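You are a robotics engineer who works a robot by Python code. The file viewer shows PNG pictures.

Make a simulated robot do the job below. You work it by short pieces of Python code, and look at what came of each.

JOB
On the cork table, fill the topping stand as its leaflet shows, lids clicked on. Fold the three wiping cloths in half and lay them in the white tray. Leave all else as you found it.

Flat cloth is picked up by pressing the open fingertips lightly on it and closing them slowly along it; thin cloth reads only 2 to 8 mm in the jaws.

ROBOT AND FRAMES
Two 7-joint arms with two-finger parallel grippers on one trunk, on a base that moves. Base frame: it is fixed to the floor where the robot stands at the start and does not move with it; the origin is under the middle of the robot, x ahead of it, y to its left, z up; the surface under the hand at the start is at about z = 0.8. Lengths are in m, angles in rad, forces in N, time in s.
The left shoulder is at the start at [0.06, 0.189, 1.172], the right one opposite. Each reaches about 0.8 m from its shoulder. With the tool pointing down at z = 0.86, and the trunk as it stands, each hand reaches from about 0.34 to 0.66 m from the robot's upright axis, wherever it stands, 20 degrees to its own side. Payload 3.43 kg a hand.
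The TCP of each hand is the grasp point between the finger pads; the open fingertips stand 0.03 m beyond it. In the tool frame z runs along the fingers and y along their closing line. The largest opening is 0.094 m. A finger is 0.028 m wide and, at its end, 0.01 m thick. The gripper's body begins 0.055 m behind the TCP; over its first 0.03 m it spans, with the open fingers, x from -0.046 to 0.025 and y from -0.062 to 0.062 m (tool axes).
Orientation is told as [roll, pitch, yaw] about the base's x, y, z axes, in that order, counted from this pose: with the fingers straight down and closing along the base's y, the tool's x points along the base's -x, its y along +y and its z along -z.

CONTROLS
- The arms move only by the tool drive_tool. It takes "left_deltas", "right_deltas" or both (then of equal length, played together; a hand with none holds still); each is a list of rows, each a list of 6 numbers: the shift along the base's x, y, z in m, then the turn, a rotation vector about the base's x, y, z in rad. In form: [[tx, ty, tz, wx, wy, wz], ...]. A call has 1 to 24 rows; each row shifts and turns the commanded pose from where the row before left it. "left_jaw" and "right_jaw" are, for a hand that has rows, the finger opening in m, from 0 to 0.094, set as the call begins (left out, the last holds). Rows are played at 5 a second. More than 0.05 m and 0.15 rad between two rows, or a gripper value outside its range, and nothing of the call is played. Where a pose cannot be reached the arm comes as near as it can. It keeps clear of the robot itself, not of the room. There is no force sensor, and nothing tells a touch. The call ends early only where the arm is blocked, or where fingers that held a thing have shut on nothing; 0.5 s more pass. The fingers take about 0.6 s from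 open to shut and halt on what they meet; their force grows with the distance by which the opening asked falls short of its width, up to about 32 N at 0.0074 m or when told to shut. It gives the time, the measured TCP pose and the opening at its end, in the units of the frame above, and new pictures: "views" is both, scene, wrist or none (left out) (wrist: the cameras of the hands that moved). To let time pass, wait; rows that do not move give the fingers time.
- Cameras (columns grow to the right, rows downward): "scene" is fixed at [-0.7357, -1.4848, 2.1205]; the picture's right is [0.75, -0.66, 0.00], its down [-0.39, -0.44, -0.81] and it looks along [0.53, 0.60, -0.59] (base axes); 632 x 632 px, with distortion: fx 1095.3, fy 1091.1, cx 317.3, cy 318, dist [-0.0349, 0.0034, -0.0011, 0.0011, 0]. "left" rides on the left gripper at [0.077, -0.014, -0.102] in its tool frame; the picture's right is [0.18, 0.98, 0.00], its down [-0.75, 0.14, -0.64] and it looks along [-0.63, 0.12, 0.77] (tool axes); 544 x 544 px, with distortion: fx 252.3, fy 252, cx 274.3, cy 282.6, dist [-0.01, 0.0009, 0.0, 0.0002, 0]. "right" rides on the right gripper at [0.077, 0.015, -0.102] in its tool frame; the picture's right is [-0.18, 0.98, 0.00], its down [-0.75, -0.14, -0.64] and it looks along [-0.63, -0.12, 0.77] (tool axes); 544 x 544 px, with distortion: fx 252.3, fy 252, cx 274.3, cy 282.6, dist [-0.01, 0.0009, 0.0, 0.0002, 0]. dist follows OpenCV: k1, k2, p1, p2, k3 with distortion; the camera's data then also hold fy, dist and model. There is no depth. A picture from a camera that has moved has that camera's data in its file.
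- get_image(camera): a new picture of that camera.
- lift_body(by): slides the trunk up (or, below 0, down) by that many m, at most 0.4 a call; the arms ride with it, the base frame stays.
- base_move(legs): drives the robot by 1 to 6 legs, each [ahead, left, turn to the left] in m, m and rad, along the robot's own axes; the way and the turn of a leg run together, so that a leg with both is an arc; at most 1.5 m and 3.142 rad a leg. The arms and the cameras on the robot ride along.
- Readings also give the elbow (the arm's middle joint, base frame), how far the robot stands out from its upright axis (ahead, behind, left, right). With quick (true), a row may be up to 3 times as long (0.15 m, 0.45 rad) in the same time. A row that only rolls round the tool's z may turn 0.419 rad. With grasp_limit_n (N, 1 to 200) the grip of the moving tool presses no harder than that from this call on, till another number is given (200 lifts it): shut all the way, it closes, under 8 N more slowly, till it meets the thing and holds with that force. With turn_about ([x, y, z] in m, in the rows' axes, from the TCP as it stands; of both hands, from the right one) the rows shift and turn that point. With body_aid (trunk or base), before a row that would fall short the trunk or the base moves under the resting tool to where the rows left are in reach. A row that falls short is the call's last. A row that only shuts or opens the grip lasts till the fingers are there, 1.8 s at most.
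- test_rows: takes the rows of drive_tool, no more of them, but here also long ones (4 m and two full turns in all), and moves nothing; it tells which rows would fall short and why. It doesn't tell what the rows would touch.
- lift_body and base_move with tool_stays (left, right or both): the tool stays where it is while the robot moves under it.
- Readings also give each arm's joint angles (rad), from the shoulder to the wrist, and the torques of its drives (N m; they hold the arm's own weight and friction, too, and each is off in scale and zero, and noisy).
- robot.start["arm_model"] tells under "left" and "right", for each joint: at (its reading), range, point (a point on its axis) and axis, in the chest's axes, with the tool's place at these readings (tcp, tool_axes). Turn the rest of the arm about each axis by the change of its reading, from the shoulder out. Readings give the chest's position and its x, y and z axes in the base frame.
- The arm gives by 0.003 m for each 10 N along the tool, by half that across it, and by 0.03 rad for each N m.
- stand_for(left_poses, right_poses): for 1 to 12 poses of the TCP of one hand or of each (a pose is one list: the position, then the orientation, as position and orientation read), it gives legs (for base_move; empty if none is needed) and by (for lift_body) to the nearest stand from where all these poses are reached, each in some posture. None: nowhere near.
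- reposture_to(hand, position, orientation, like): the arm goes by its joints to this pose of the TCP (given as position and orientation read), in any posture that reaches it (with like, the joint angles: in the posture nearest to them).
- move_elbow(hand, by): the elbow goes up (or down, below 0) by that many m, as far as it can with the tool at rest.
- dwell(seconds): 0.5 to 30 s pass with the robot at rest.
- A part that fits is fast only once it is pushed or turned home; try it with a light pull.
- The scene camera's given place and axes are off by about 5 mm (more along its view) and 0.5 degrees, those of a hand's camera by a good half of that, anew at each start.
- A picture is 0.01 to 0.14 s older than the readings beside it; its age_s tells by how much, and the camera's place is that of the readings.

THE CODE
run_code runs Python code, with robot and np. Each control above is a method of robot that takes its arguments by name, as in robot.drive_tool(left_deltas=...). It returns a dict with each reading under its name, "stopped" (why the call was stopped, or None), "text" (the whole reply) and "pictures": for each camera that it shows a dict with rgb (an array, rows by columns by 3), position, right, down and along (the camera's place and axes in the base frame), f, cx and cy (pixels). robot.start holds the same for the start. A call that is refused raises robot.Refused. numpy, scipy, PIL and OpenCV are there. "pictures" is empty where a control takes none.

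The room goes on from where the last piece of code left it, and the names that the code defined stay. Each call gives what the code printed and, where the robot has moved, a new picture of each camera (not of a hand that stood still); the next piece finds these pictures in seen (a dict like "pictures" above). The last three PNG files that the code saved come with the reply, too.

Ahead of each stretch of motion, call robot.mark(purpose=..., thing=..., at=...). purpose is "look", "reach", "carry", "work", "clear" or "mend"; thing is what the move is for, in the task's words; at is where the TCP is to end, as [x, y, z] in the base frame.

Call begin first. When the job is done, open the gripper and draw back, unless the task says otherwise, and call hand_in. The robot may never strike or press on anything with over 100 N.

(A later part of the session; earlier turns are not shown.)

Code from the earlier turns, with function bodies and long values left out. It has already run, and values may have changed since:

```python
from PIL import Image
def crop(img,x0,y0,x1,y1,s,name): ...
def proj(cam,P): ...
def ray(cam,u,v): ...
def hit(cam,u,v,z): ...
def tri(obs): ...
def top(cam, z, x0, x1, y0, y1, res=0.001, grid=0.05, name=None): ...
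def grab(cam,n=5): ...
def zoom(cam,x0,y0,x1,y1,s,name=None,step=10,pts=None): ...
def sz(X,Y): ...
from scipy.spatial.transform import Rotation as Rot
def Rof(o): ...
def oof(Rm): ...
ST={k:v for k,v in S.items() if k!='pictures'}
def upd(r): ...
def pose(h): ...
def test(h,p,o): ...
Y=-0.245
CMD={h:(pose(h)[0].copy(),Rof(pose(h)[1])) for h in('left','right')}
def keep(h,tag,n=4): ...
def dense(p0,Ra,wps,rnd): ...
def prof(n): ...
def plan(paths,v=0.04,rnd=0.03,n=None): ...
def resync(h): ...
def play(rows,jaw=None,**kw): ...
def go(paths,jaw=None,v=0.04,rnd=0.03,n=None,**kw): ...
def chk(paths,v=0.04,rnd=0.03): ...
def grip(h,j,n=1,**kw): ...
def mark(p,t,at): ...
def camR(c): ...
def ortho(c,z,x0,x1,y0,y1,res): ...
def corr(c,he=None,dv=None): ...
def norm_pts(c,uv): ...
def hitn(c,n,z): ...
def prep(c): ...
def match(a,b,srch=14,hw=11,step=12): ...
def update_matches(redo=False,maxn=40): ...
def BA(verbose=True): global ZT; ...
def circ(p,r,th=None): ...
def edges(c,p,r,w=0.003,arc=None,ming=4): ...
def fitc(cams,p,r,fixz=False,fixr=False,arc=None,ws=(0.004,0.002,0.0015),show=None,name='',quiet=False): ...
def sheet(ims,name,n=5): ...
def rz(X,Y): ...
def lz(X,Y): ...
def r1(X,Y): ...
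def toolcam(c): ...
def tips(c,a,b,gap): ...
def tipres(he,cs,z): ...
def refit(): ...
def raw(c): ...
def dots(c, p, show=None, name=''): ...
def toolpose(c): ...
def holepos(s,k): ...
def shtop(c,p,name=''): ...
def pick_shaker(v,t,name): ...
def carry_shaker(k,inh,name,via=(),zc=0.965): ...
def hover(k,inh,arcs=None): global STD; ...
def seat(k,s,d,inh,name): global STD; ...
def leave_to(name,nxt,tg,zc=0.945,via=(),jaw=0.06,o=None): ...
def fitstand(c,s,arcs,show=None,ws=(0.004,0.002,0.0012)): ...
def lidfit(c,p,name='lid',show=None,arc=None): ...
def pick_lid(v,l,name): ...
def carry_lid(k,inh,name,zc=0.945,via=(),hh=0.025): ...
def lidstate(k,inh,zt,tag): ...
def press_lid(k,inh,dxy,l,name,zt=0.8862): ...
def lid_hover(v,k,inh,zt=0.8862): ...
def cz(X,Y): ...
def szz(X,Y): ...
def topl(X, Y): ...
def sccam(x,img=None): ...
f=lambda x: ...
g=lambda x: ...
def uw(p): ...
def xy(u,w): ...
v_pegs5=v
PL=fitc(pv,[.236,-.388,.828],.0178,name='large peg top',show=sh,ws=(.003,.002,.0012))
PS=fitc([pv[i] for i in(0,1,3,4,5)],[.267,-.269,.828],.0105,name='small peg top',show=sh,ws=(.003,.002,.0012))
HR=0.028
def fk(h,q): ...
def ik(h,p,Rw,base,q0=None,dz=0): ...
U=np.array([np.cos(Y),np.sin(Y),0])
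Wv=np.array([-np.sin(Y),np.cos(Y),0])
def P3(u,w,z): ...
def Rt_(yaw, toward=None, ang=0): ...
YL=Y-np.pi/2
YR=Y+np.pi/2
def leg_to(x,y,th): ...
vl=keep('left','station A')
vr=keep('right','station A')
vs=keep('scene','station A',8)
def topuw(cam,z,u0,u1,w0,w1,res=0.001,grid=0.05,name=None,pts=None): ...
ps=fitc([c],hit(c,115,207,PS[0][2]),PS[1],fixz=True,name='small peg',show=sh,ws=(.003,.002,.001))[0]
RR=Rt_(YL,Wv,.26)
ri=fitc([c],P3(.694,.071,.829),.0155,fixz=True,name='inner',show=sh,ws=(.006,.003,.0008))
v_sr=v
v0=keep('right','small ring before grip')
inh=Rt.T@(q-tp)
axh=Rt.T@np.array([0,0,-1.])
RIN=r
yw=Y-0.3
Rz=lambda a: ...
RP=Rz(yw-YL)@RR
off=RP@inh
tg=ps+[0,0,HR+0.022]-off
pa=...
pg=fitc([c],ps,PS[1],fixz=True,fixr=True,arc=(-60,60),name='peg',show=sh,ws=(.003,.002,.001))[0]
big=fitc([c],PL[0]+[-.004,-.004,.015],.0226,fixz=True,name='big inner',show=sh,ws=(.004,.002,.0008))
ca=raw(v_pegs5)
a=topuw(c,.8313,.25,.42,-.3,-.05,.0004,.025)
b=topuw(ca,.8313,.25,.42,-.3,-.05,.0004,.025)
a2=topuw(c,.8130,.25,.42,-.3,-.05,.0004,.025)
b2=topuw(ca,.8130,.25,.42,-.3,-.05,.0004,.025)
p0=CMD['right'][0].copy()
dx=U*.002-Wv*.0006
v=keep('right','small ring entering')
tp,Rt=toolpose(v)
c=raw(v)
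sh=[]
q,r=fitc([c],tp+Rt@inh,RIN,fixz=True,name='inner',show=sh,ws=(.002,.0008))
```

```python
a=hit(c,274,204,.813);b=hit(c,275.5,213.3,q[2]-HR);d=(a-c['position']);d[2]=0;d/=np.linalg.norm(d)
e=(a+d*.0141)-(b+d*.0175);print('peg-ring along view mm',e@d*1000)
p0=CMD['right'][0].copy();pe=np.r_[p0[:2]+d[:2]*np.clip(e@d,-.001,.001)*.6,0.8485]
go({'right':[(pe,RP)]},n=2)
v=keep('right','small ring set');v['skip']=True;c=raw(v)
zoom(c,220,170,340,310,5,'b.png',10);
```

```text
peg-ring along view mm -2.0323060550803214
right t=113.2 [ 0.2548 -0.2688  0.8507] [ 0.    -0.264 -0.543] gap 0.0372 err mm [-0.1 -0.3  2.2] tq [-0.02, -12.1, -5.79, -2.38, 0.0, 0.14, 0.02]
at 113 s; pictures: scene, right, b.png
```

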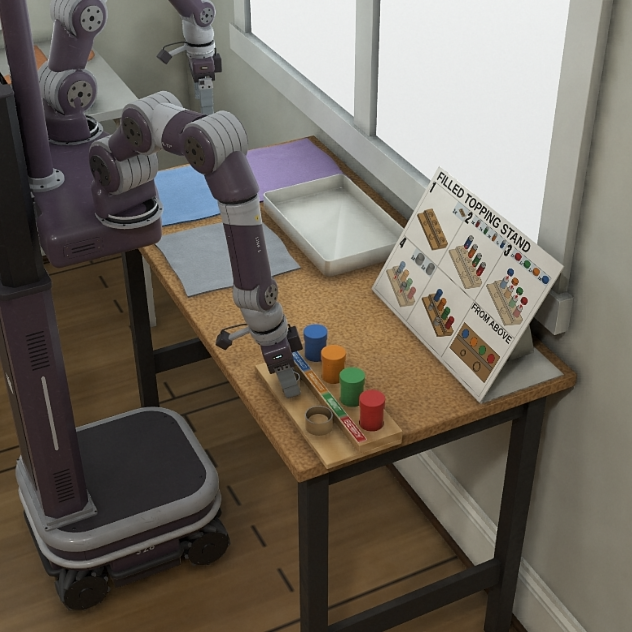

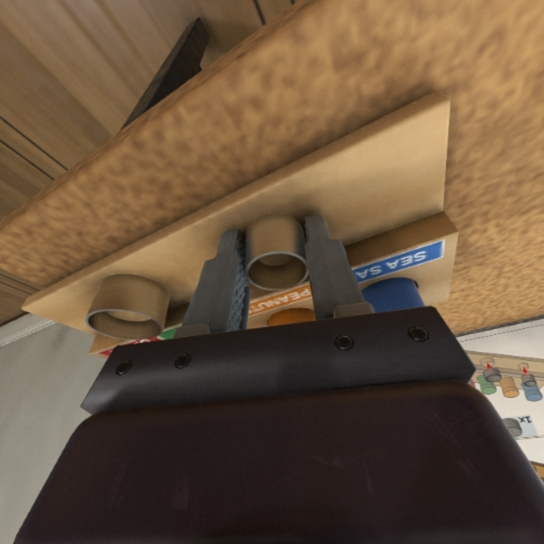

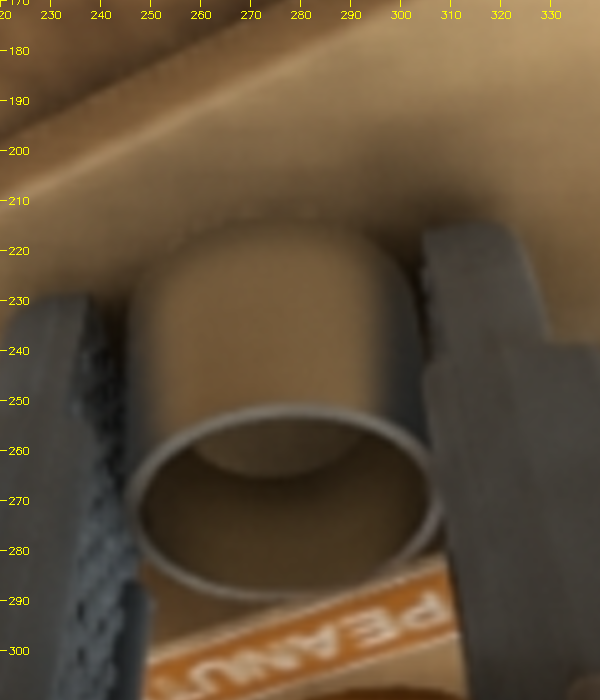

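```python
p0=CMD['right'][0].copy()
mark('clear','small ring',p0-RP[:,2]*.08);grip('right',0.05)
RL_,RR_=Rt_(YL),Rt_(YR)
tR=P3(.403,.213,.93);tL=P3(.403,.422,.93)
pa={'right':[(p0-RP[:,2]*.075,RP),(P3(.35,-.05,.97),Rt_(Y+.4)),(P3(.40,.17,.96),Rt_(YR-.15)),(tR,RR_)],'left':[(P3(.42,.46,.98),Rt_(YL+.2)),(tL,RL_)]}
r=chk(pa,.045,.03);print(r);assert 'every' in r
mark('reach','grey wiping cloth',P3(.403,.213,.832));go(pa,{'left':0.05,'right':0.05},v=.045,rnd=.03)
vl=keep('left','over grey');vr=keep('right','over grey');vs=keep('scene','stand done',8)
a=topuw(raw(vl),.802,.22,.62,.1,.56,.0006,.05);b=topuw(raw(vr),.802,.22,.62,.1,.56,.0006,.05)
Image.fromarray(np.hstack([a,b])).save('a.png');zoom(vs,240,300,420,480,5,'b.png',0);
```

```text
right t=113.8 [ 0.2546 -0.2683  0.8506] [-0.003 -0.262 -0.543] gap 0.05 err mm [-0.3  0.2  2.1] tq [0.27, -12.47, -6.57, -2.24, -0.03, 0.2, 0.05]
right hand would fall short: row 7, 8 (row 7: joint 5 at its end (1 is at the shoulder); short by 0.023 m and 0.105 rad; another posture of the arm reaches the last pose; with body_aid the robot looks for a place from which the rows are in reach)
Traceback (most recent call last):
  File "code53", line 7, in <module>
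    r=chk(pa,.045,.03);print(r);assert 'every' in r
                                       ^^^^^^^^^^^^
AssertionError
at 114 s; pictures: scene, right
```

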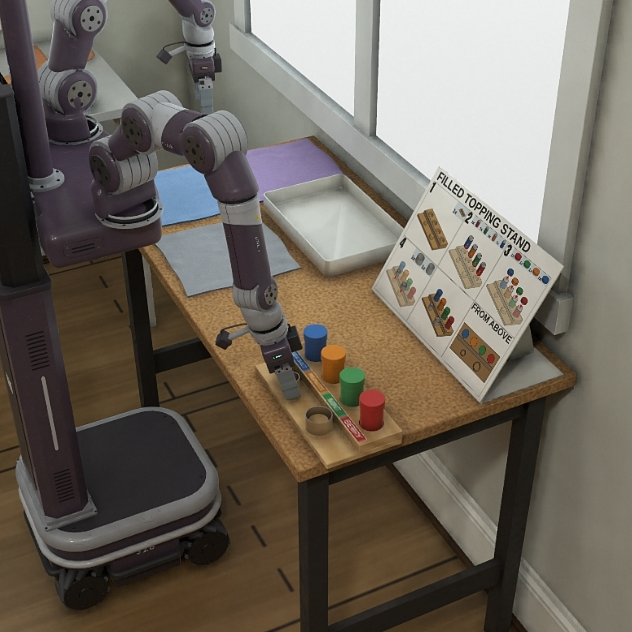

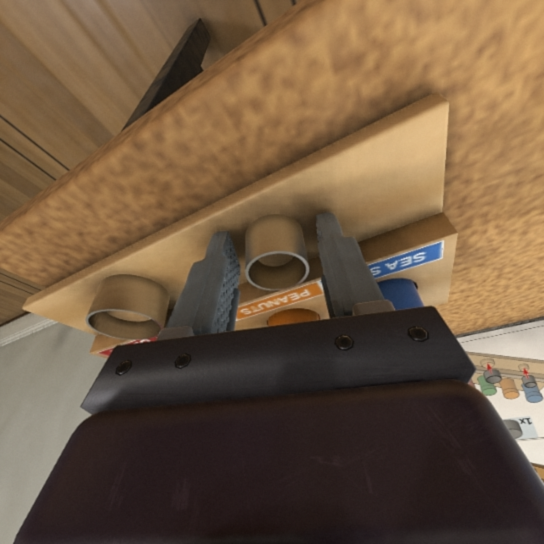

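```python
print(ST['right_joint angles'])
cands={'a':[(p0-RP[:,2]*.06,RP),(P3(.33,-.15,.97),Rt_(Y-.1)),(P3(.42,.05,.99),Rt_(Y+.9)),(P3(.41,.2,.97),Rt_(YR-.05)),(tR,RR_)],
'b':[(p0+[0,0,.05],RP),(P3(.33,-.17,.97),Rt_(Y-.2)),(P3(.44,.05,.99),Rt_(Y+.9)),(P3(.41,.2,.97),Rt_(YR-.05)),(tR,RR_)]}
for k,w in cands.items():
    pa={'right':w,'left':[(P3(.42,.46,.98),Rt_(YL+.2)),(tL,RL_)]};print(k,len(plan(pa,.045,.03)['left']),chk(pa,.045,.03))
```

```text
[1.258, 0.754, 0.476, 1.709, -1.787, -0.218, 0.843]
a 18 right hand would fall short: row 4, 5 (row 4: joint 5 at its end (1 is at the shoulder); short by 0.025 m and 0.105 rad; another posture of the arm reaches the last pose; with body_aid the robot looks for a place from which the rows are in reach)
b 18 right hand would fall short: row 3, 4 (row 3: joint 5 at its end (1 is at the shoulder); short by 0.01 m and 0.035 rad; another posture of the arm reaches the last pose; with body_aid the robot looks for a place from which the rows are in reach)
at 114 s; pictures: scene
```

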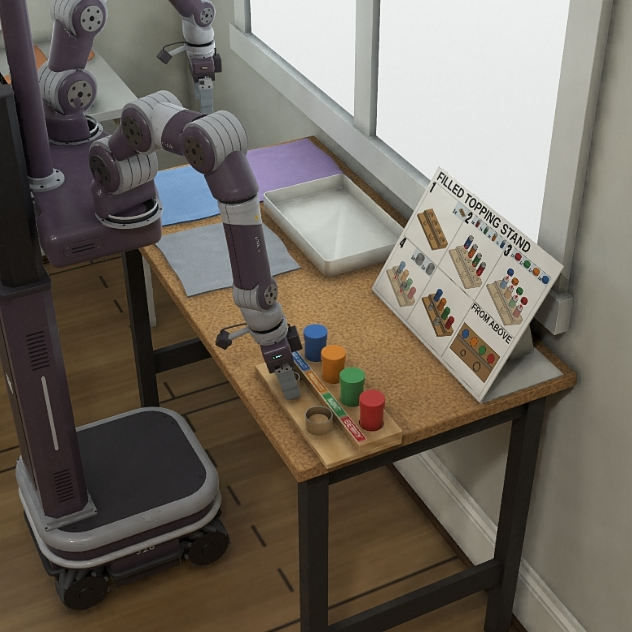

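```python
def lean(h,p,yaw,ang):
    b=ST['robot x, y, heading'];s=np.r_[b[:2],0]+Rz(b[2])@np.array([.06,.189*(1 if h=='left' else -1),0])
    d=s-p;d[2]=0;return (p,Rt_(yaw,d/np.linalg.norm(d),ang))
cands={}
for a in(.3,.4):
    cands[a]=[(p0+[0,0,.035],RP),lean('right',P3(.305,-.15,.94),Y-.2,a),lean('right',P3(.35,-.03,.96),Y+.4,a*.7),lean('right',P3(.40,.17,.96),YR-.15,0.0),(tR,RR_)]
for k,w in cands.items():
    pa={'right':w,'left':[(P3(.42,.46,.98),Rt_(YL+.2)),(tL,RL_)]};rows=plan(pa,.045,.03)['right'];print(k,len(rows),chk(pa,.045,.03))
    p,Rm=CMD['right'];q=np.array(ST['right_joint angles'])
    for d in rows:
        p=p+d[:3];Rm=Rot.from_rotvec(d[3:]).as_matrix()@Rm;q,e,er=ik('right',p,Rm,ST['robot x, y, heading'],q);print('  ',uw(p).round(3),p[2].round(3),q.round(2),round(e,3))
```

```text
0.3 17 every row is in reach
   [ 0.312 -0.198] 0.875 [ 1.25  0.74  0.37  1.81 -1.89 -0.22  0.96] 0.0
   [ 0.309 -0.176] 0.909 [ 1.19  0.45  0.63  1.82 -1.79 -0.12  0.86] 0.0
   [ 0.307 -0.148] 0.937 [ 1.1   0.14  0.89  1.83 -1.78 -0.01  0.85] 0.0
   [ 0.316 -0.12 ] 0.945 [ 1.03  0.06  0.91  1.89 -1.81 -0.01  0.82] 0.0
   [ 0.326 -0.093] 0.949 [ 0.96  0.03  0.89  1.96 -1.84 -0.01  0.79] 0.0
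   [ 0.336 -0.067] 0.954 [ 0.88  0.01  0.85  2.03 -1.87 -0.01  0.76] 0.0
   [ 0.346 -0.04 ] 0.958 [ 0.79  0.02  0.8   2.11 -1.89 -0.    0.74] 0.0
   [ 0.354 -0.013] 0.96 [ 0.7   0.04  0.74  2.17 -1.91  0.    0.72] 0.0
   [0.361 0.012] 0.96 [ 0.6   0.06  0.69  2.22 -1.93  0.    0.7 ] 0.0
   [0.367 0.038] 0.96 [ 0.5   0.11  0.62  2.28 -1.94  0.01  0.69] 0.0
   [0.374 0.064] 0.96 [ 0.39  0.18  0.52  2.34 -1.95  0.01  0.67] 0.0
   [0.38 0.09] 0.96 [ 0.28  0.27  0.38  2.41 -1.95  0.01  0.66] 0.0
   [0.386 0.116] 0.96 [ 0.17  0.42  0.15  2.52 -1.95  0.01  0.63] 0.0
   [0.393 0.142] 0.96 [ 0.07  0.47  0.07  2.54 -2.83 -0.03  1.48] 0.001
   [0.399 0.169] 0.958 [-0.03  0.53  0.    2.54 -2.83 -0.06  1.45] 0.001
   [0.402 0.197] 0.941 [-0.15  0.63 -0.06  2.54 -2.83 -0.03  1.46] 0.0
   [0.403 0.213] 0.93 [-0.21  0.71 -0.11  2.54 -2.83 -0.01  1.47] 0.0
0.4 18 every row is in reach
   [ 0.312 -0.198] 0.874 [ 1.25  0.74  0.37  1.8  -1.89 -0.22  0.96] 0.0
   [ 0.31  -0.181] 0.904 [ 1.21  0.39  0.76  1.72 -1.72 -0.14  0.8 ] 0.0
   [ 0.307 -0.161] 0.928 [ 1.14  0.    1.17  1.62 -1.67 -0.05  0.75] 0.0
   [ 0.311 -0.133] 0.943 [ 1.07 -0.21  1.3   1.67 -1.69 -0.    0.73] 0.0
   [ 0.321 -0.107] 0.947 [ 1.   -0.23  1.26  1.76 -1.72 -0.01  0.7 ] 0.0
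   [ 0.331 -0.081] 0.951 [ 0.93 -0.24  1.2   1.85 -1.75 -0.01  0.67] 0.0
   [ 0.34  -0.055] 0.956 [ 0.85 -0.23  1.13  1.93 -1.77 -0.01  0.65] 0.0
   [ 0.35 -0.03] 0.959 [ 0.75 -0.2   1.05  2.01 -1.79 -0.    0.63] 0.0
   [ 0.356 -0.005] 0.96 [ 0.67 -0.16  0.97  2.08 -1.81  0.    0.61] 0.0
   [0.362 0.02 ] 0.96 [ 0.57 -0.1   0.89  2.15 -1.83  0.01  0.59] 0.0
   [0.369 0.045] 0.96 [ 0.47 -0.02  0.79  2.21 -1.84  0.01  0.58] 0.0
   [0.375 0.069] 0.96 [ 0.36  0.07  0.66  2.28 -1.84  0.01  0.56] 0.0
   [0.381 0.094] 0.96 [ 0.26  0.19  0.5   2.36 -1.84  0.01  0.55] 0.0
   [0.387 0.119] 0.96 [ 0.15  0.35  0.26  2.46 -1.84  0.01  0.52] 0.0
   [0.393 0.144] 0.96 [ 0.05  0.47  0.07  2.54 -0.2   0.03 -1.15] 0.0
   [0.399 0.17 ] 0.957 [-0.05  0.5   0.06  2.5  -0.    0.08 -1.37] 0.0
   [0.402 0.197] 0.941 [-0.15  0.56  0.07  2.46  0.02  0.05 -1.39] 0.0
   [0.403 0.213] 0.93 [-0.22  0.6   0.09  2.43  0.04  0.02 -1.4 ] 0.0
at 114 s; pictures: scene
```

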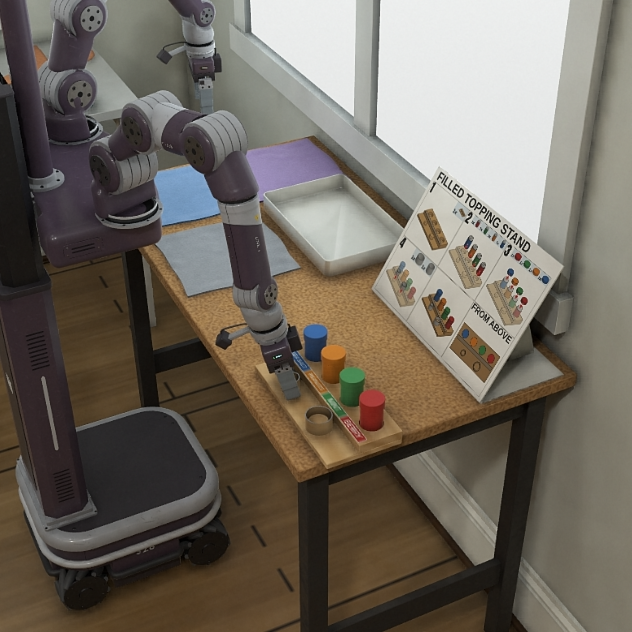

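```python
pl=P3(.305,-.175,.955)
pa={'right':[(p0-RP[:,2]*.06,RP),(pl,RP)],'left':[(P3(.42,.46,.98),Rt_(YL+.2)),(tL,RL_)]}
r=chk(pa,.045,.03);print(r);assert 'every' in r
go(pa,{'left':0.05},v=.045,rnd=.03)
b=np.array(ST['robot x, y, heading']);qa=np.array(ST['right_joint angles']);qb,e,er=ik('right',tR+[0,0,.01],RR_,b,np.array([-.2,.28,.55,2.05,0,.27,-1.38]));print(qa,qb.round(2))
for t in np.linspace(0,1,11):
    P,Rm,_=fk('right',qa+(qb-qa)*t);P=Rz(b[2])@P+[b[0],b[1],1.172];Rm=Rz(b[2])@Rm;tip=P+Rm[:,2]*.03;print(uw(tip).round(3),tip[2].round(3),oof(Rm).round(2))
```

```text
every row is in reach
right t=116.6 [ 0.2529 -0.2446  0.9552] [ 0.    -0.265 -0.543] gap 0.0503 err mm [-0.5 -0.8  0.2] tq [0.43, -11.68, -6.71, -2.72, -0.08, -0.19, 0.04]
left t=116.6 [0.4915 0.3108 0.9301] [ 0.     0.    -1.821] gap 0.05 err mm [-1.8 -0.8  0.1] tq [1.12, -11.12, -7.09, -2.3, 0.06, -0.16, 0.03]
[ 1.26   0.581  0.133  2.119 -2.183 -0.265  1.25 ] [-0.22  0.24  0.61  2.13  0.01  0.16 -1.37]
[ 0.309 -0.176] 0.929 [-0.   -0.27 -0.54]
[ 0.357 -0.155] 0.93 [-0.07 -0.28 -0.35]
[ 0.397 -0.127] 0.931 [-0.13 -0.28 -0.15]
[ 0.429 -0.093] 0.93 [-0.18 -0.25  0.03]
[ 0.451 -0.054] 0.928 [-0.21 -0.2   0.22]
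[ 0.465 -0.012] 0.925 [-0.22 -0.15  0.4 ]
[0.469 0.033] 0.922 [-0.21 -0.09  0.57]
[0.464 0.08 ] 0.919 [-0.18 -0.04  0.76]
[0.451 0.126] 0.915 [-0.13 -0.    0.94]
[0.431 0.17 ] 0.912 [-0.06  0.01  1.13]
[0.403 0.213] 0.91 [ 0.   -0.    1.33]
at 117 s; pictures: scene, right, left
```

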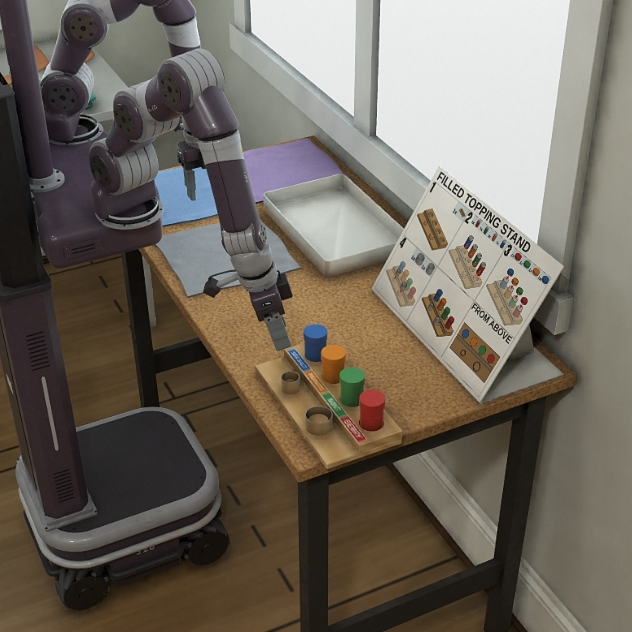

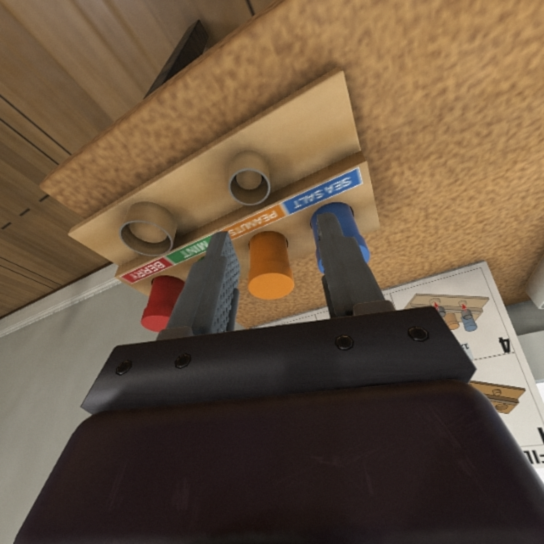

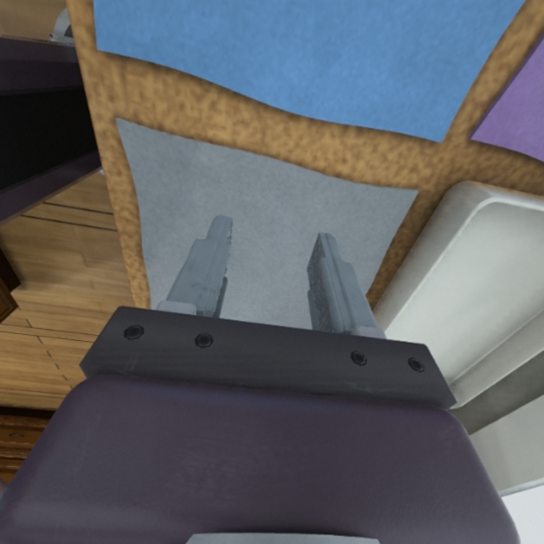

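```python
tR=P3(.403,.213,.95)
r=upd(robot.reposture_to(hand='right',position=tR.tolist(),orientation=[0,0,float(YR)],like=qb.tolist()));print(r['stopped'],ST['right_joint angles'],pose('right'),ST['clock'])
CMD['right']=(tR.copy(),RR_.copy())
vl=keep('left','over grey');vr=keep('right','over grey');vs=keep('scene','stand done',8)
a=topuw(raw(vl),.802,.22,.62,.1,.56,.0006,.05);b=topuw(raw(vr),.802,.22,.62,.1,.56,.0006,.05)
Image.fromarray(np.hstack([a,b])).save('a.png');zoom(vs,240,300,420,480,5,'b.png',0);
```

```text
None [-0.223, 0.304, 0.41, 2.265, -0.03, 0.162, -1.318] (array([0.4426, 0.1091, 0.9506]), array([0.   , 0.005, 1.321])) 119.3
at 119 s; pictures: scene, right, a.png, b.png
```

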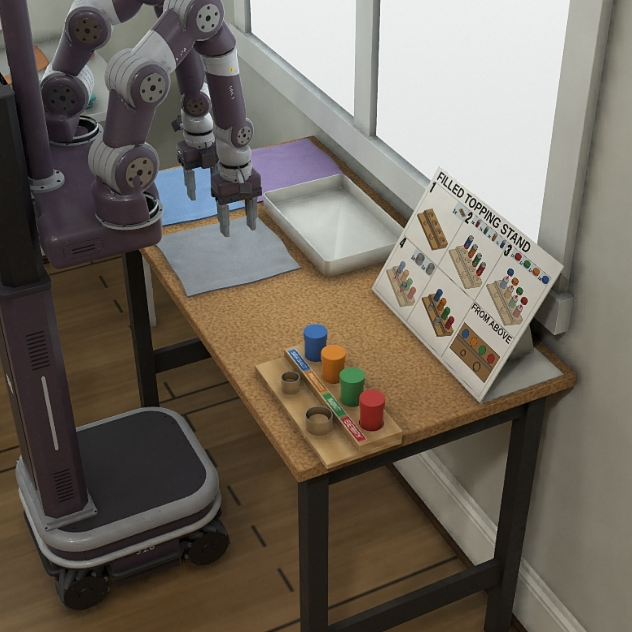

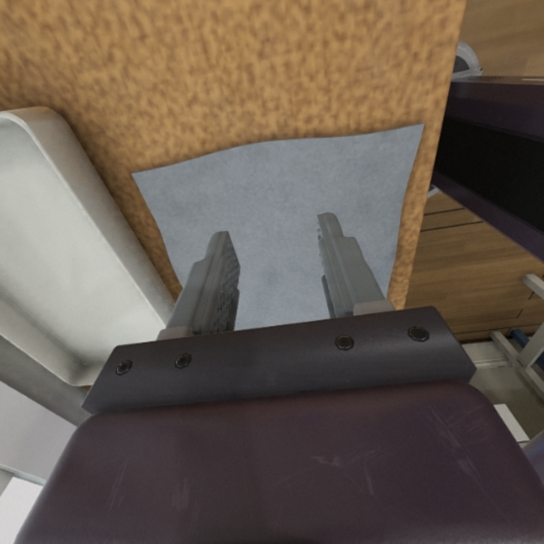

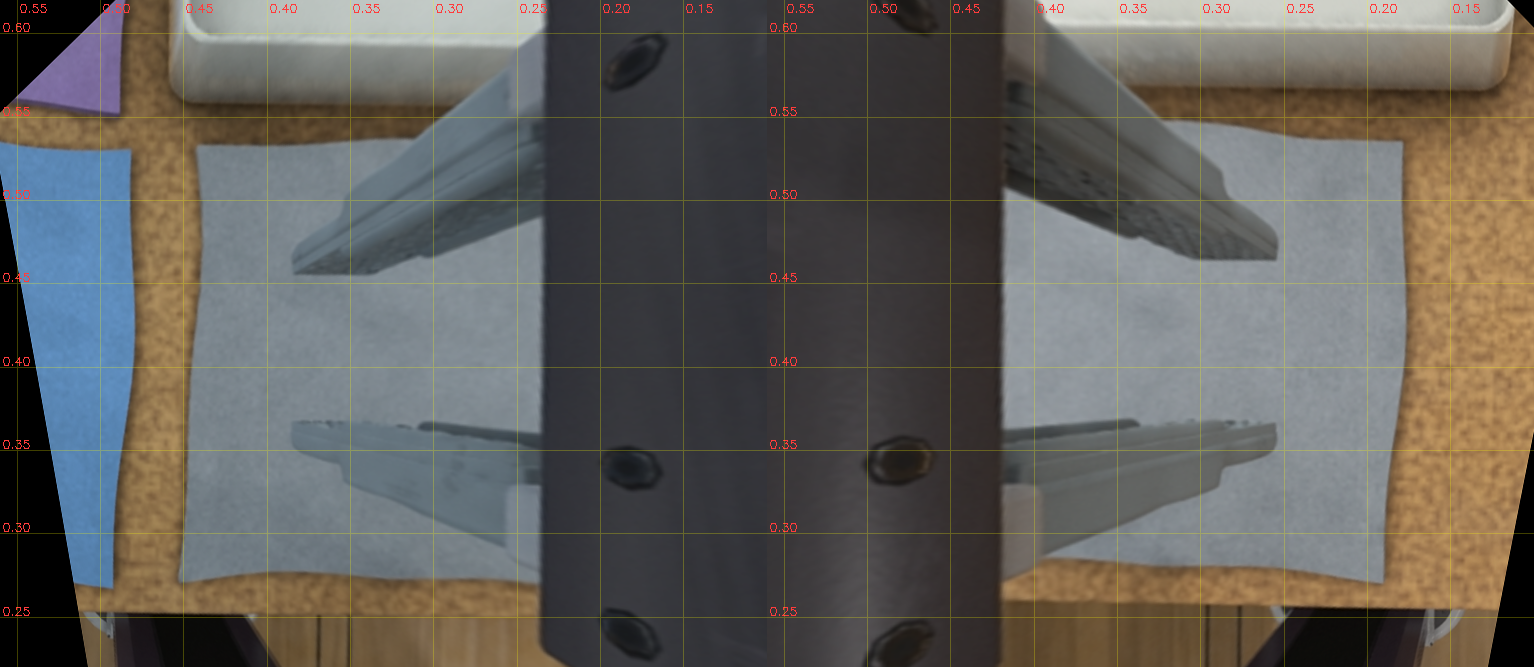

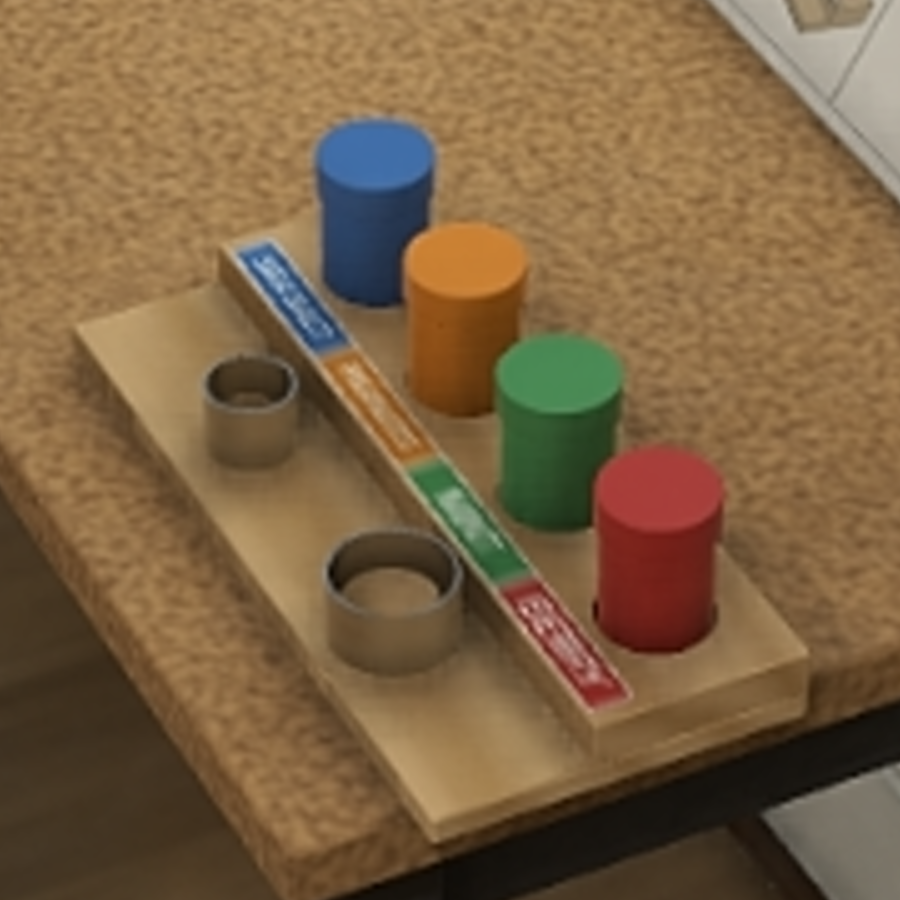

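```python
gR=P3(.4045,.203,.830);gL=P3(.403,.420,.830)
mark('reach','grey wiping cloth',gR)
go({'right':[(gR+[0,0,.05],RR_),(gR+[0,0,.008],RR_)],'left':[(gL+[0,0,.05],RL_),(gL+[0,0,.008],RL_)]},v=.035,rnd=.02)
go({'right':[(gR,RR_)],'left':[(gL,RL_)]},n=2)
```

```text
right t=121.5 [0.4426 0.0991 0.8383] [0.002 0.003 1.328] gap 0.0503 err mm [0.9 0.3 0.3] tq [0.32, -10.7, -5.0, -0.31, -0.13, 0.07, 0.02]
left t=121.5 [0.4916 0.309  0.8389] [ 0.002 -0.002 -1.817] gap 0.05 err mm [-1.2 -0.7  0.9] tq [1.57, -12.99, -6.66, -1.41, -0.15, -0.15, 0.04]
right t=122.2 [0.4423 0.0989 0.8357] [-0.002  0.005  1.328] gap 0.0503 err mm [0.6 0.1 5.7] tq [-1.0, -6.25, -2.41, -0.7, -0.27, -0.1, 0.03]
left t=122.2 [0.4911 0.3095 0.8336] [ 0.002  0.    -1.819] gap 0.05 err mm [-1.7 -0.2  3.6] tq [-0.09, -10.14, -5.57, -1.53, -0.22, -0.22, 0.08]
at 122 s; pictures: scene, right, left
```

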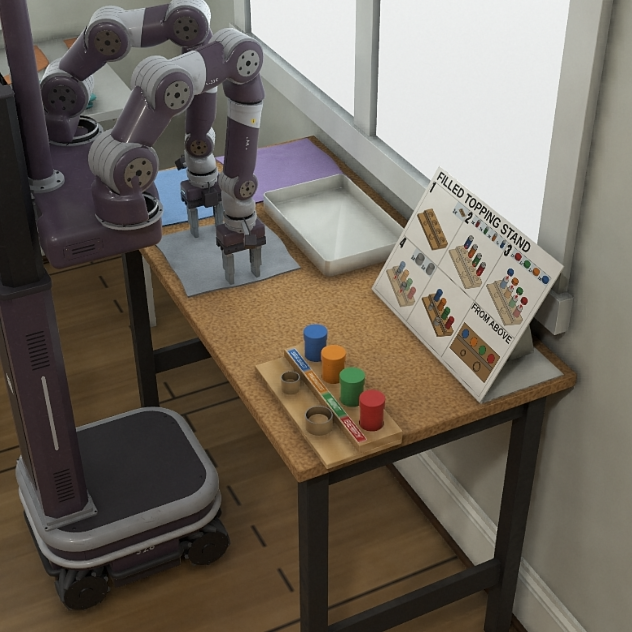

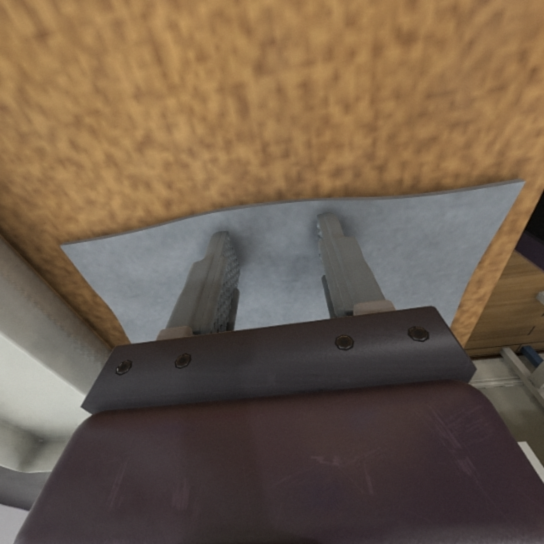

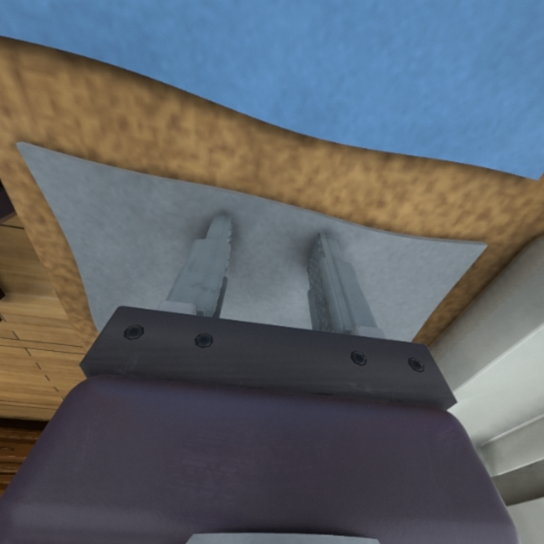

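```python
mark('work','grey wiping cloth',gR+[0,0,.005])
rR=np.zeros((6,6));rL=np.zeros((6,6));rR[0,2]=.0035;rL[0,2]=.0012
play({'right':rR,'left':rL},{'right':0.0,'left':0.0},grasp_limit_n=7)
print(ST['text'][:300])
```

```text
right t=125.5 [0.4426 0.0987 0.8361] [-0.004  0.002  1.324] gap 0.02 err mm [ 0.9 -0.1  2.6] tq [-0.01, -9.2, -3.6, 0.16, -0.04, 0.12, 0.03]
left t=125.5 [0.491  0.3095 0.8338] [-0.002 -0.002 -1.819] gap 0.0158 err mm [-1.8 -0.2  2.6] tq [1.49, -10.78, -5.59, -1.27, -0.04, -0.16, 0.01]
clock: 125.5
left_position: [0.491, 0.3095, 0.8338]
left_orientation: [-0.002, -0.002, -1.819]
left_finger_gap: 0.0158
left_joint angles: [-0.435, 0.728, 0.471, 2.047, -0.03, -0.105, -1.103]
left_joint torques: [1.49, -10.78, -5.59, -1.27, -0.04, -0.16, 0.01]
left_elbow: [0.4858, 0.314, 1.3119]
righ
at 125 s; pictures: scene, right, left
```

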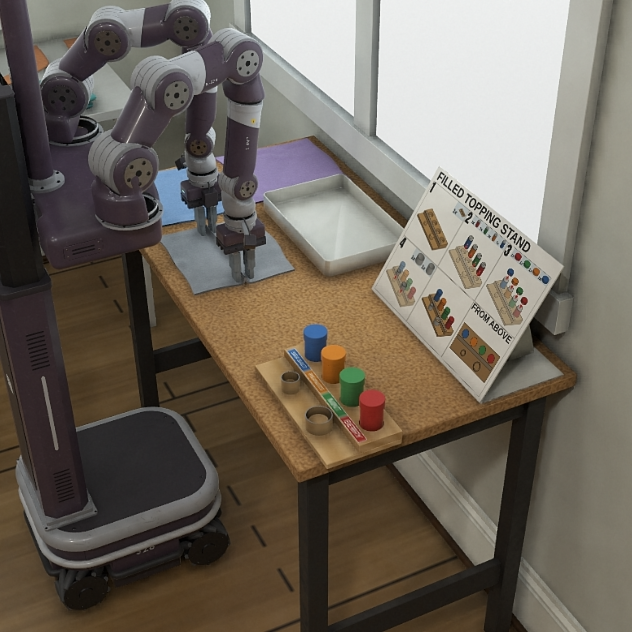

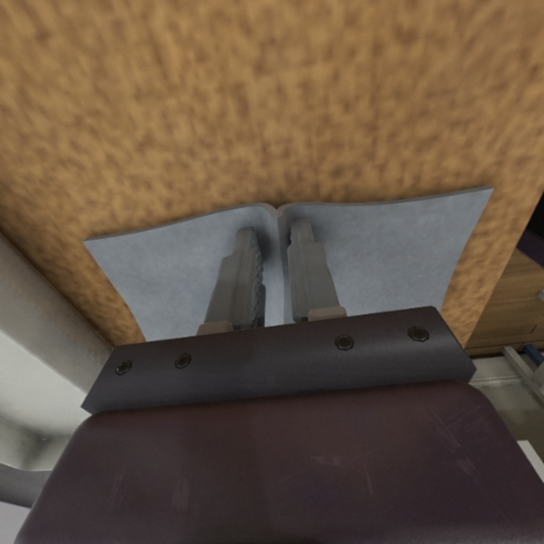

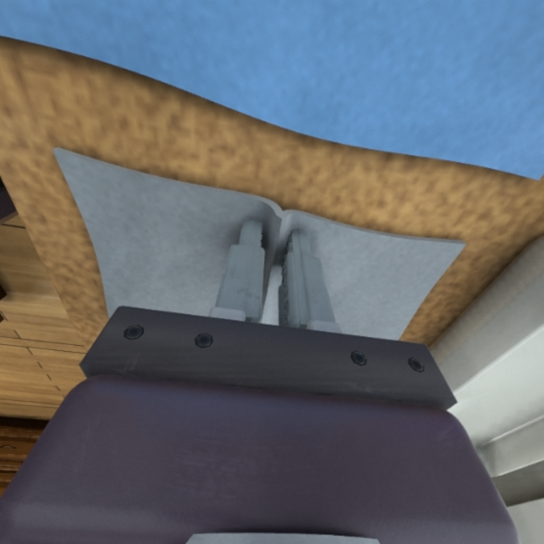

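```python
play({'right':np.zeros((1,6)),'left':np.zeros((1,6))},{'right':0.0,'left':0.0},grasp_limit_n=25)
vl=keep('left','grey pinched');vr=keep('right','grey pinched')
a=topuw(raw(vl),.805,.22,.62,.25,.56,.0006,.05);b=topuw(raw(vr),.805,.22,.62,.1,.40,.0006,.05)
Image.fromarray(np.hstack([a,b])).save('a.png')
```

```text
right t=126.2 [0.442  0.0988 0.8362] [-0.002  0.002  1.323] gap 0.0053 err mm [ 0.3 -0.   2.7] tq [-0.39, -9.3, -4.23, 0.06, -0.23, 0.0, -0.03]
left t=126.2 [0.492 0.309 0.834] [-0.004 -0.002 -1.821] gap 0.0047 err mm [-0.8 -0.7  2.8] tq [-0.03, -11.21, -5.41, -1.07, -0.19, -0.15, 0.13]
at 126 s; pictures: scene, right, left, a.png
```

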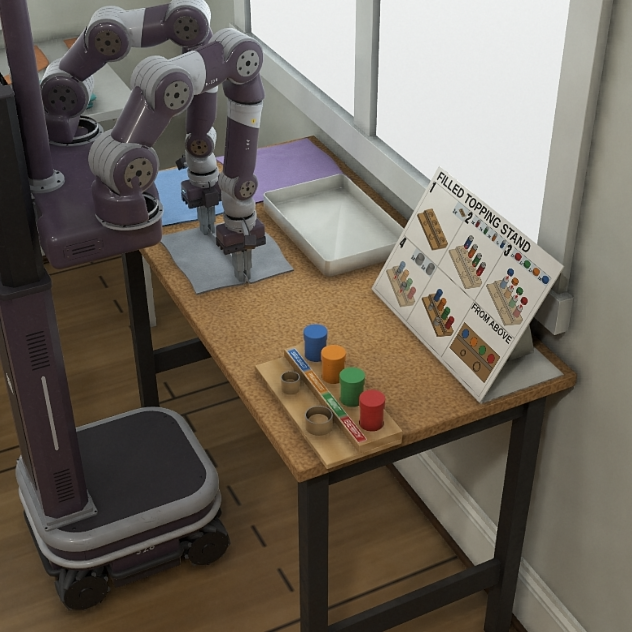

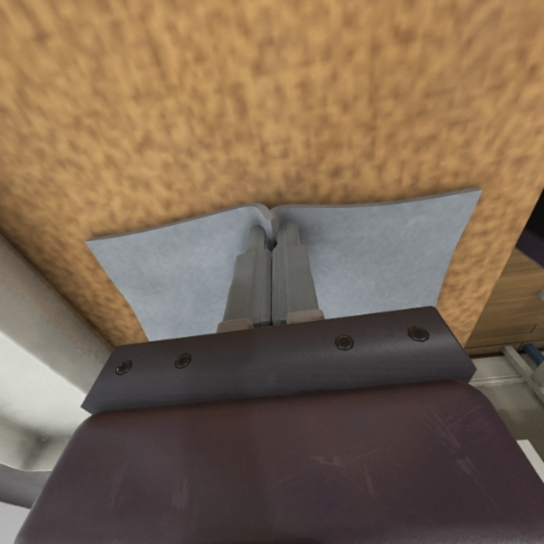

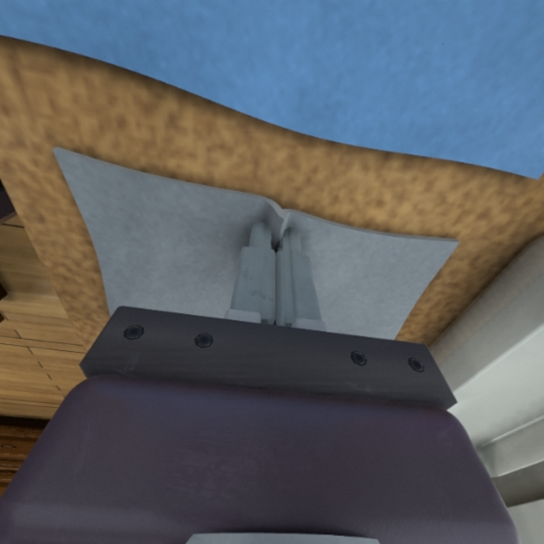

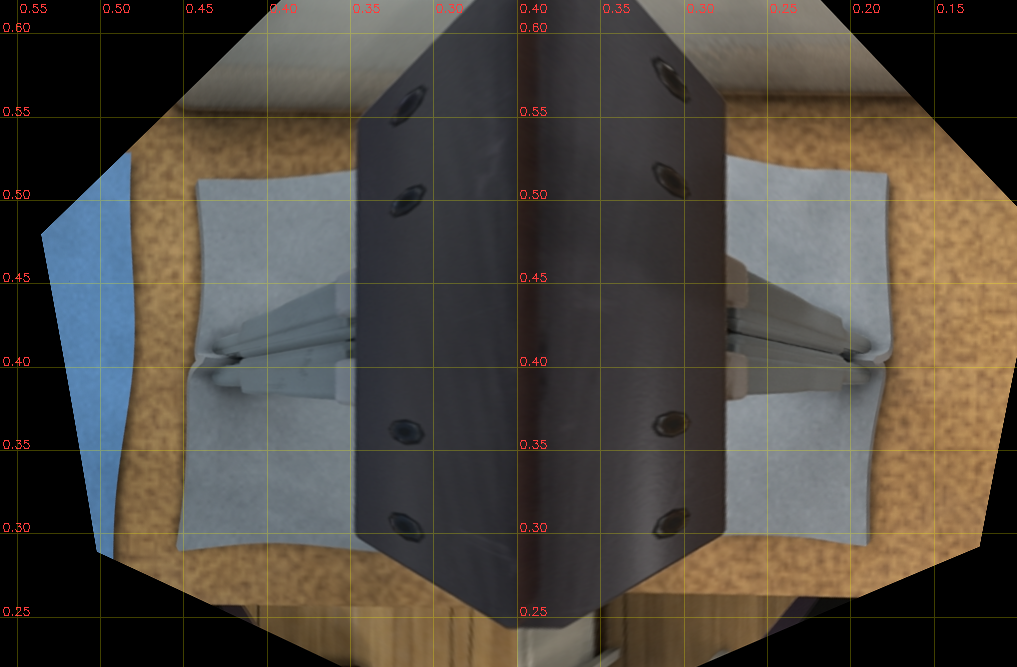

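```python
hR=P3(.46,.203,1.005);hL=P3(.46,.420,1.003)
mark('work','grey wiping cloth',hR)
pa={'right':[(P3(.4045,.203,.95),RR_),(hR,RR_)],'left':[(P3(.403,.420,.948),RL_),(hL,RL_)]}
print(chk(pa,.025,.03));go(pa,v=.025,rnd=.03)
vs=keep('scene','grey hanging',4);zoom(vs,150,130,350,310,5,'a.png',0);
```

```text
every row is in reach
right t=128.9 [0.4956 0.085  1.0049] [-0.002  0.     1.321] gap 0.0045 err mm [ 0.1 -0.4 -0.1] tq [0.5, -9.59, -6.29, -3.26, -0.13, -0.01, 0.03]
left t=128.9 [0.5468 0.2956 1.0042] [-0.005 -0.003 -1.82 ] gap 0.0047 err mm [-1.3 -0.3  1.2] tq [1.44, -11.3, -7.61, -3.83, -0.03, -0.15, 0.0]
at 129 s; pictures: scene, right, left, a.png
```

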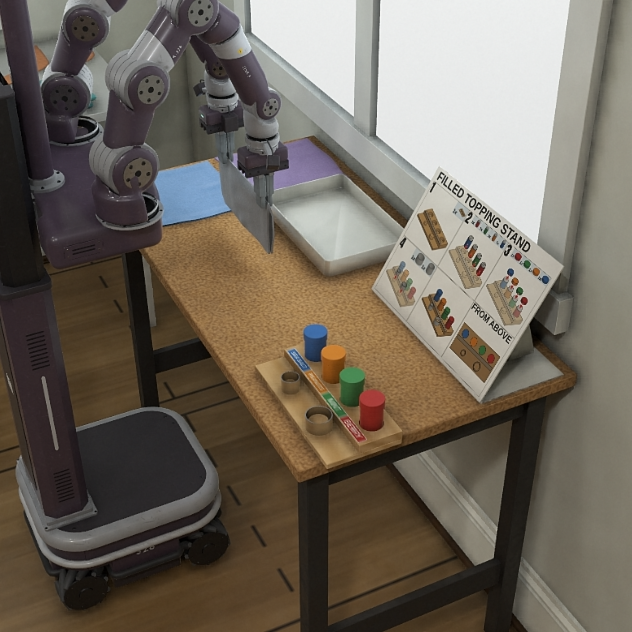

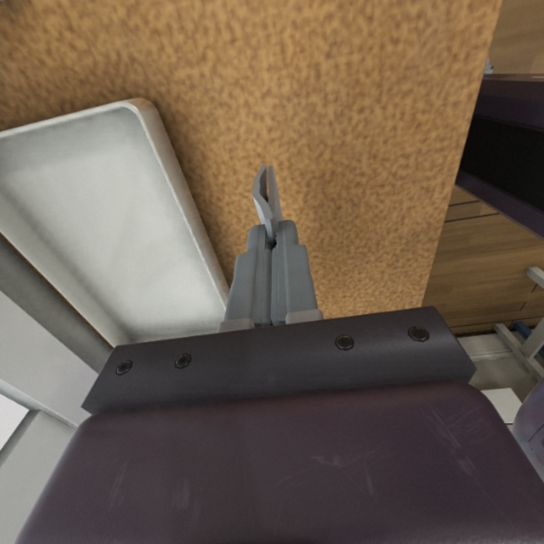

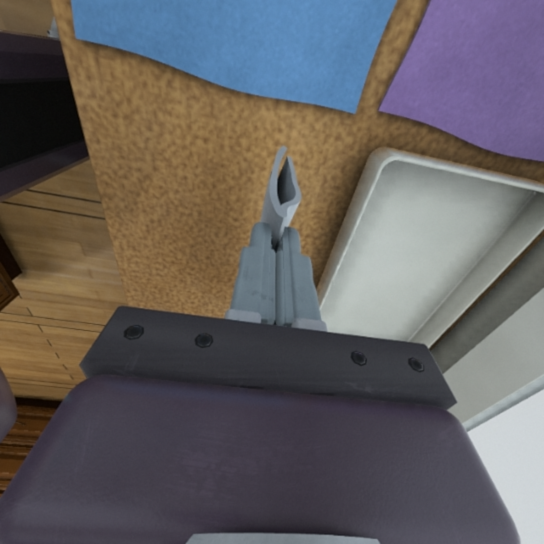

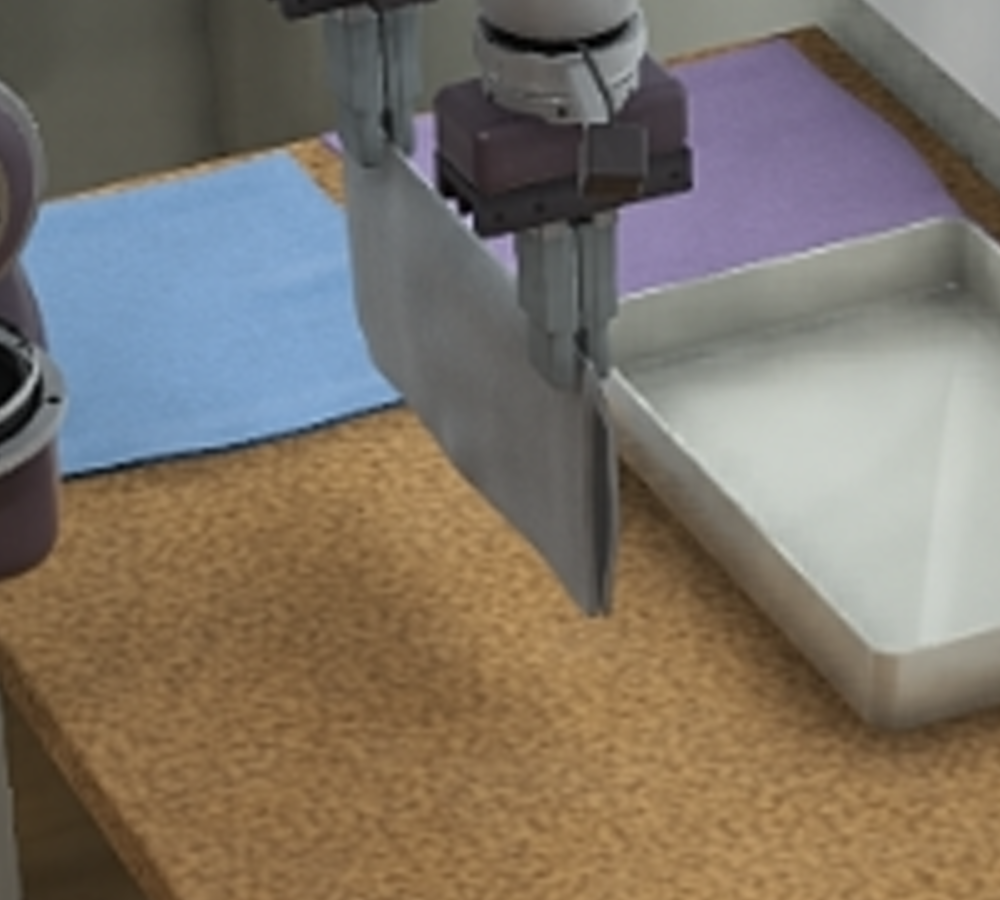

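```python
def both(seq,wR,wL,dzL=-0.002):
    # seq: (tip u, dw, tip z, lean)
    pa={'right':[],'left':[]}
    for u,dw,z,a in seq:
        for h,w,yw,dz in(('right',wR,YR,0),('left',wL,YL,dzL)):
            Rm=Rt_(yw,-U,a);pa[h].append((P3(u,w+dw,z+dz)-Rm[:,2]*.03,Rm))
    return pa
wR,wL=.1765,.3935
A=[(.64,0,.975,.25),(.75,0,.96,.38),(.755,0,.926,.38)]
B=[(.735,0,.914,.38),(.70,0,.887,.38),(.66,0,.847,.38),(.638,0,.819,.38),(.632,0,.817,.38)]
print(chk(both(A+B,wR,wL),.03,.02))
```

```text
every row is in reach
at 129 s; pictures: scene
```

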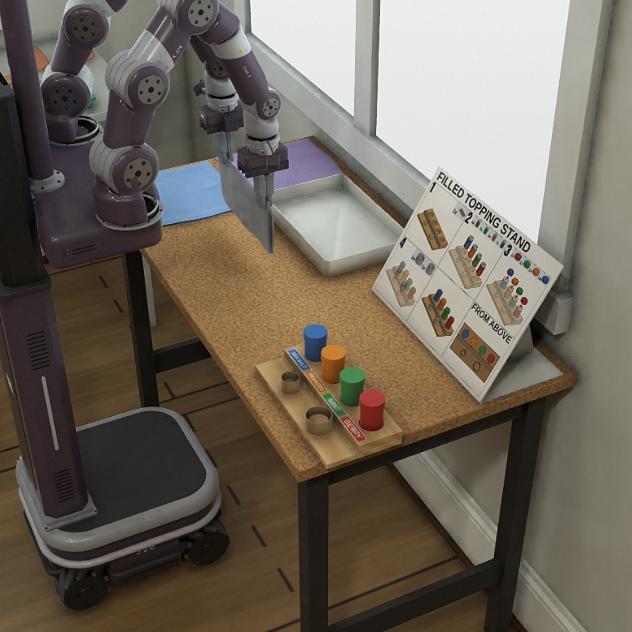

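```python
A=[(.64,0,.975,.25),(.74,0,.965,.38),(.742,0,.928,.38)]
mark('carry','grey wiping cloth',P3(.622,wR,.845))
go(both(A,wR,wL),v=.028,rnd=.03)
vl=keep('left','grey over tray');vr=keep('right','grey over tray');vs=keep('scene','grey over tray',4);zoom(vs,240,120,440,300,5,'a.png',0)
a=topuw(raw(vl),.808,.52,.84,.3,.52,.0005,.05);b=topuw(raw(vr),.808,.52,.84,.05,.27,.0005,.05)
Image.fromarray(np.hstack([a,b])).save('b.png');print(ST['left_joint angles'],ST['right_joint angles'])
```

```text
right t=132.1 [ 0.7518 -0.0063  0.9559] [-0.375 -0.002  1.325] gap 0.0045 err mm [-0.1 -0.3  0. ] tq [0.21, -17.19, -9.6, -5.22, -0.09, -0.46, 0.04]
left t=132.1 [0.8024 0.2036 0.9552] [ 0.377 -0.003 -1.819] gap 0.0045 err mm [-2.1 -0.9  1.3] tq [1.21, -19.15, -11.51, -5.71, -0.1, -0.52, 0.03]
[-0.276, 1.023, 0.024, 1.248, -0.211, 0.489, -1.122] [-0.04, 0.927, 0.126, 1.288, -0.03, 0.424, -1.51]
at 132 s; pictures: scene, right, left, a.png, b.png
```

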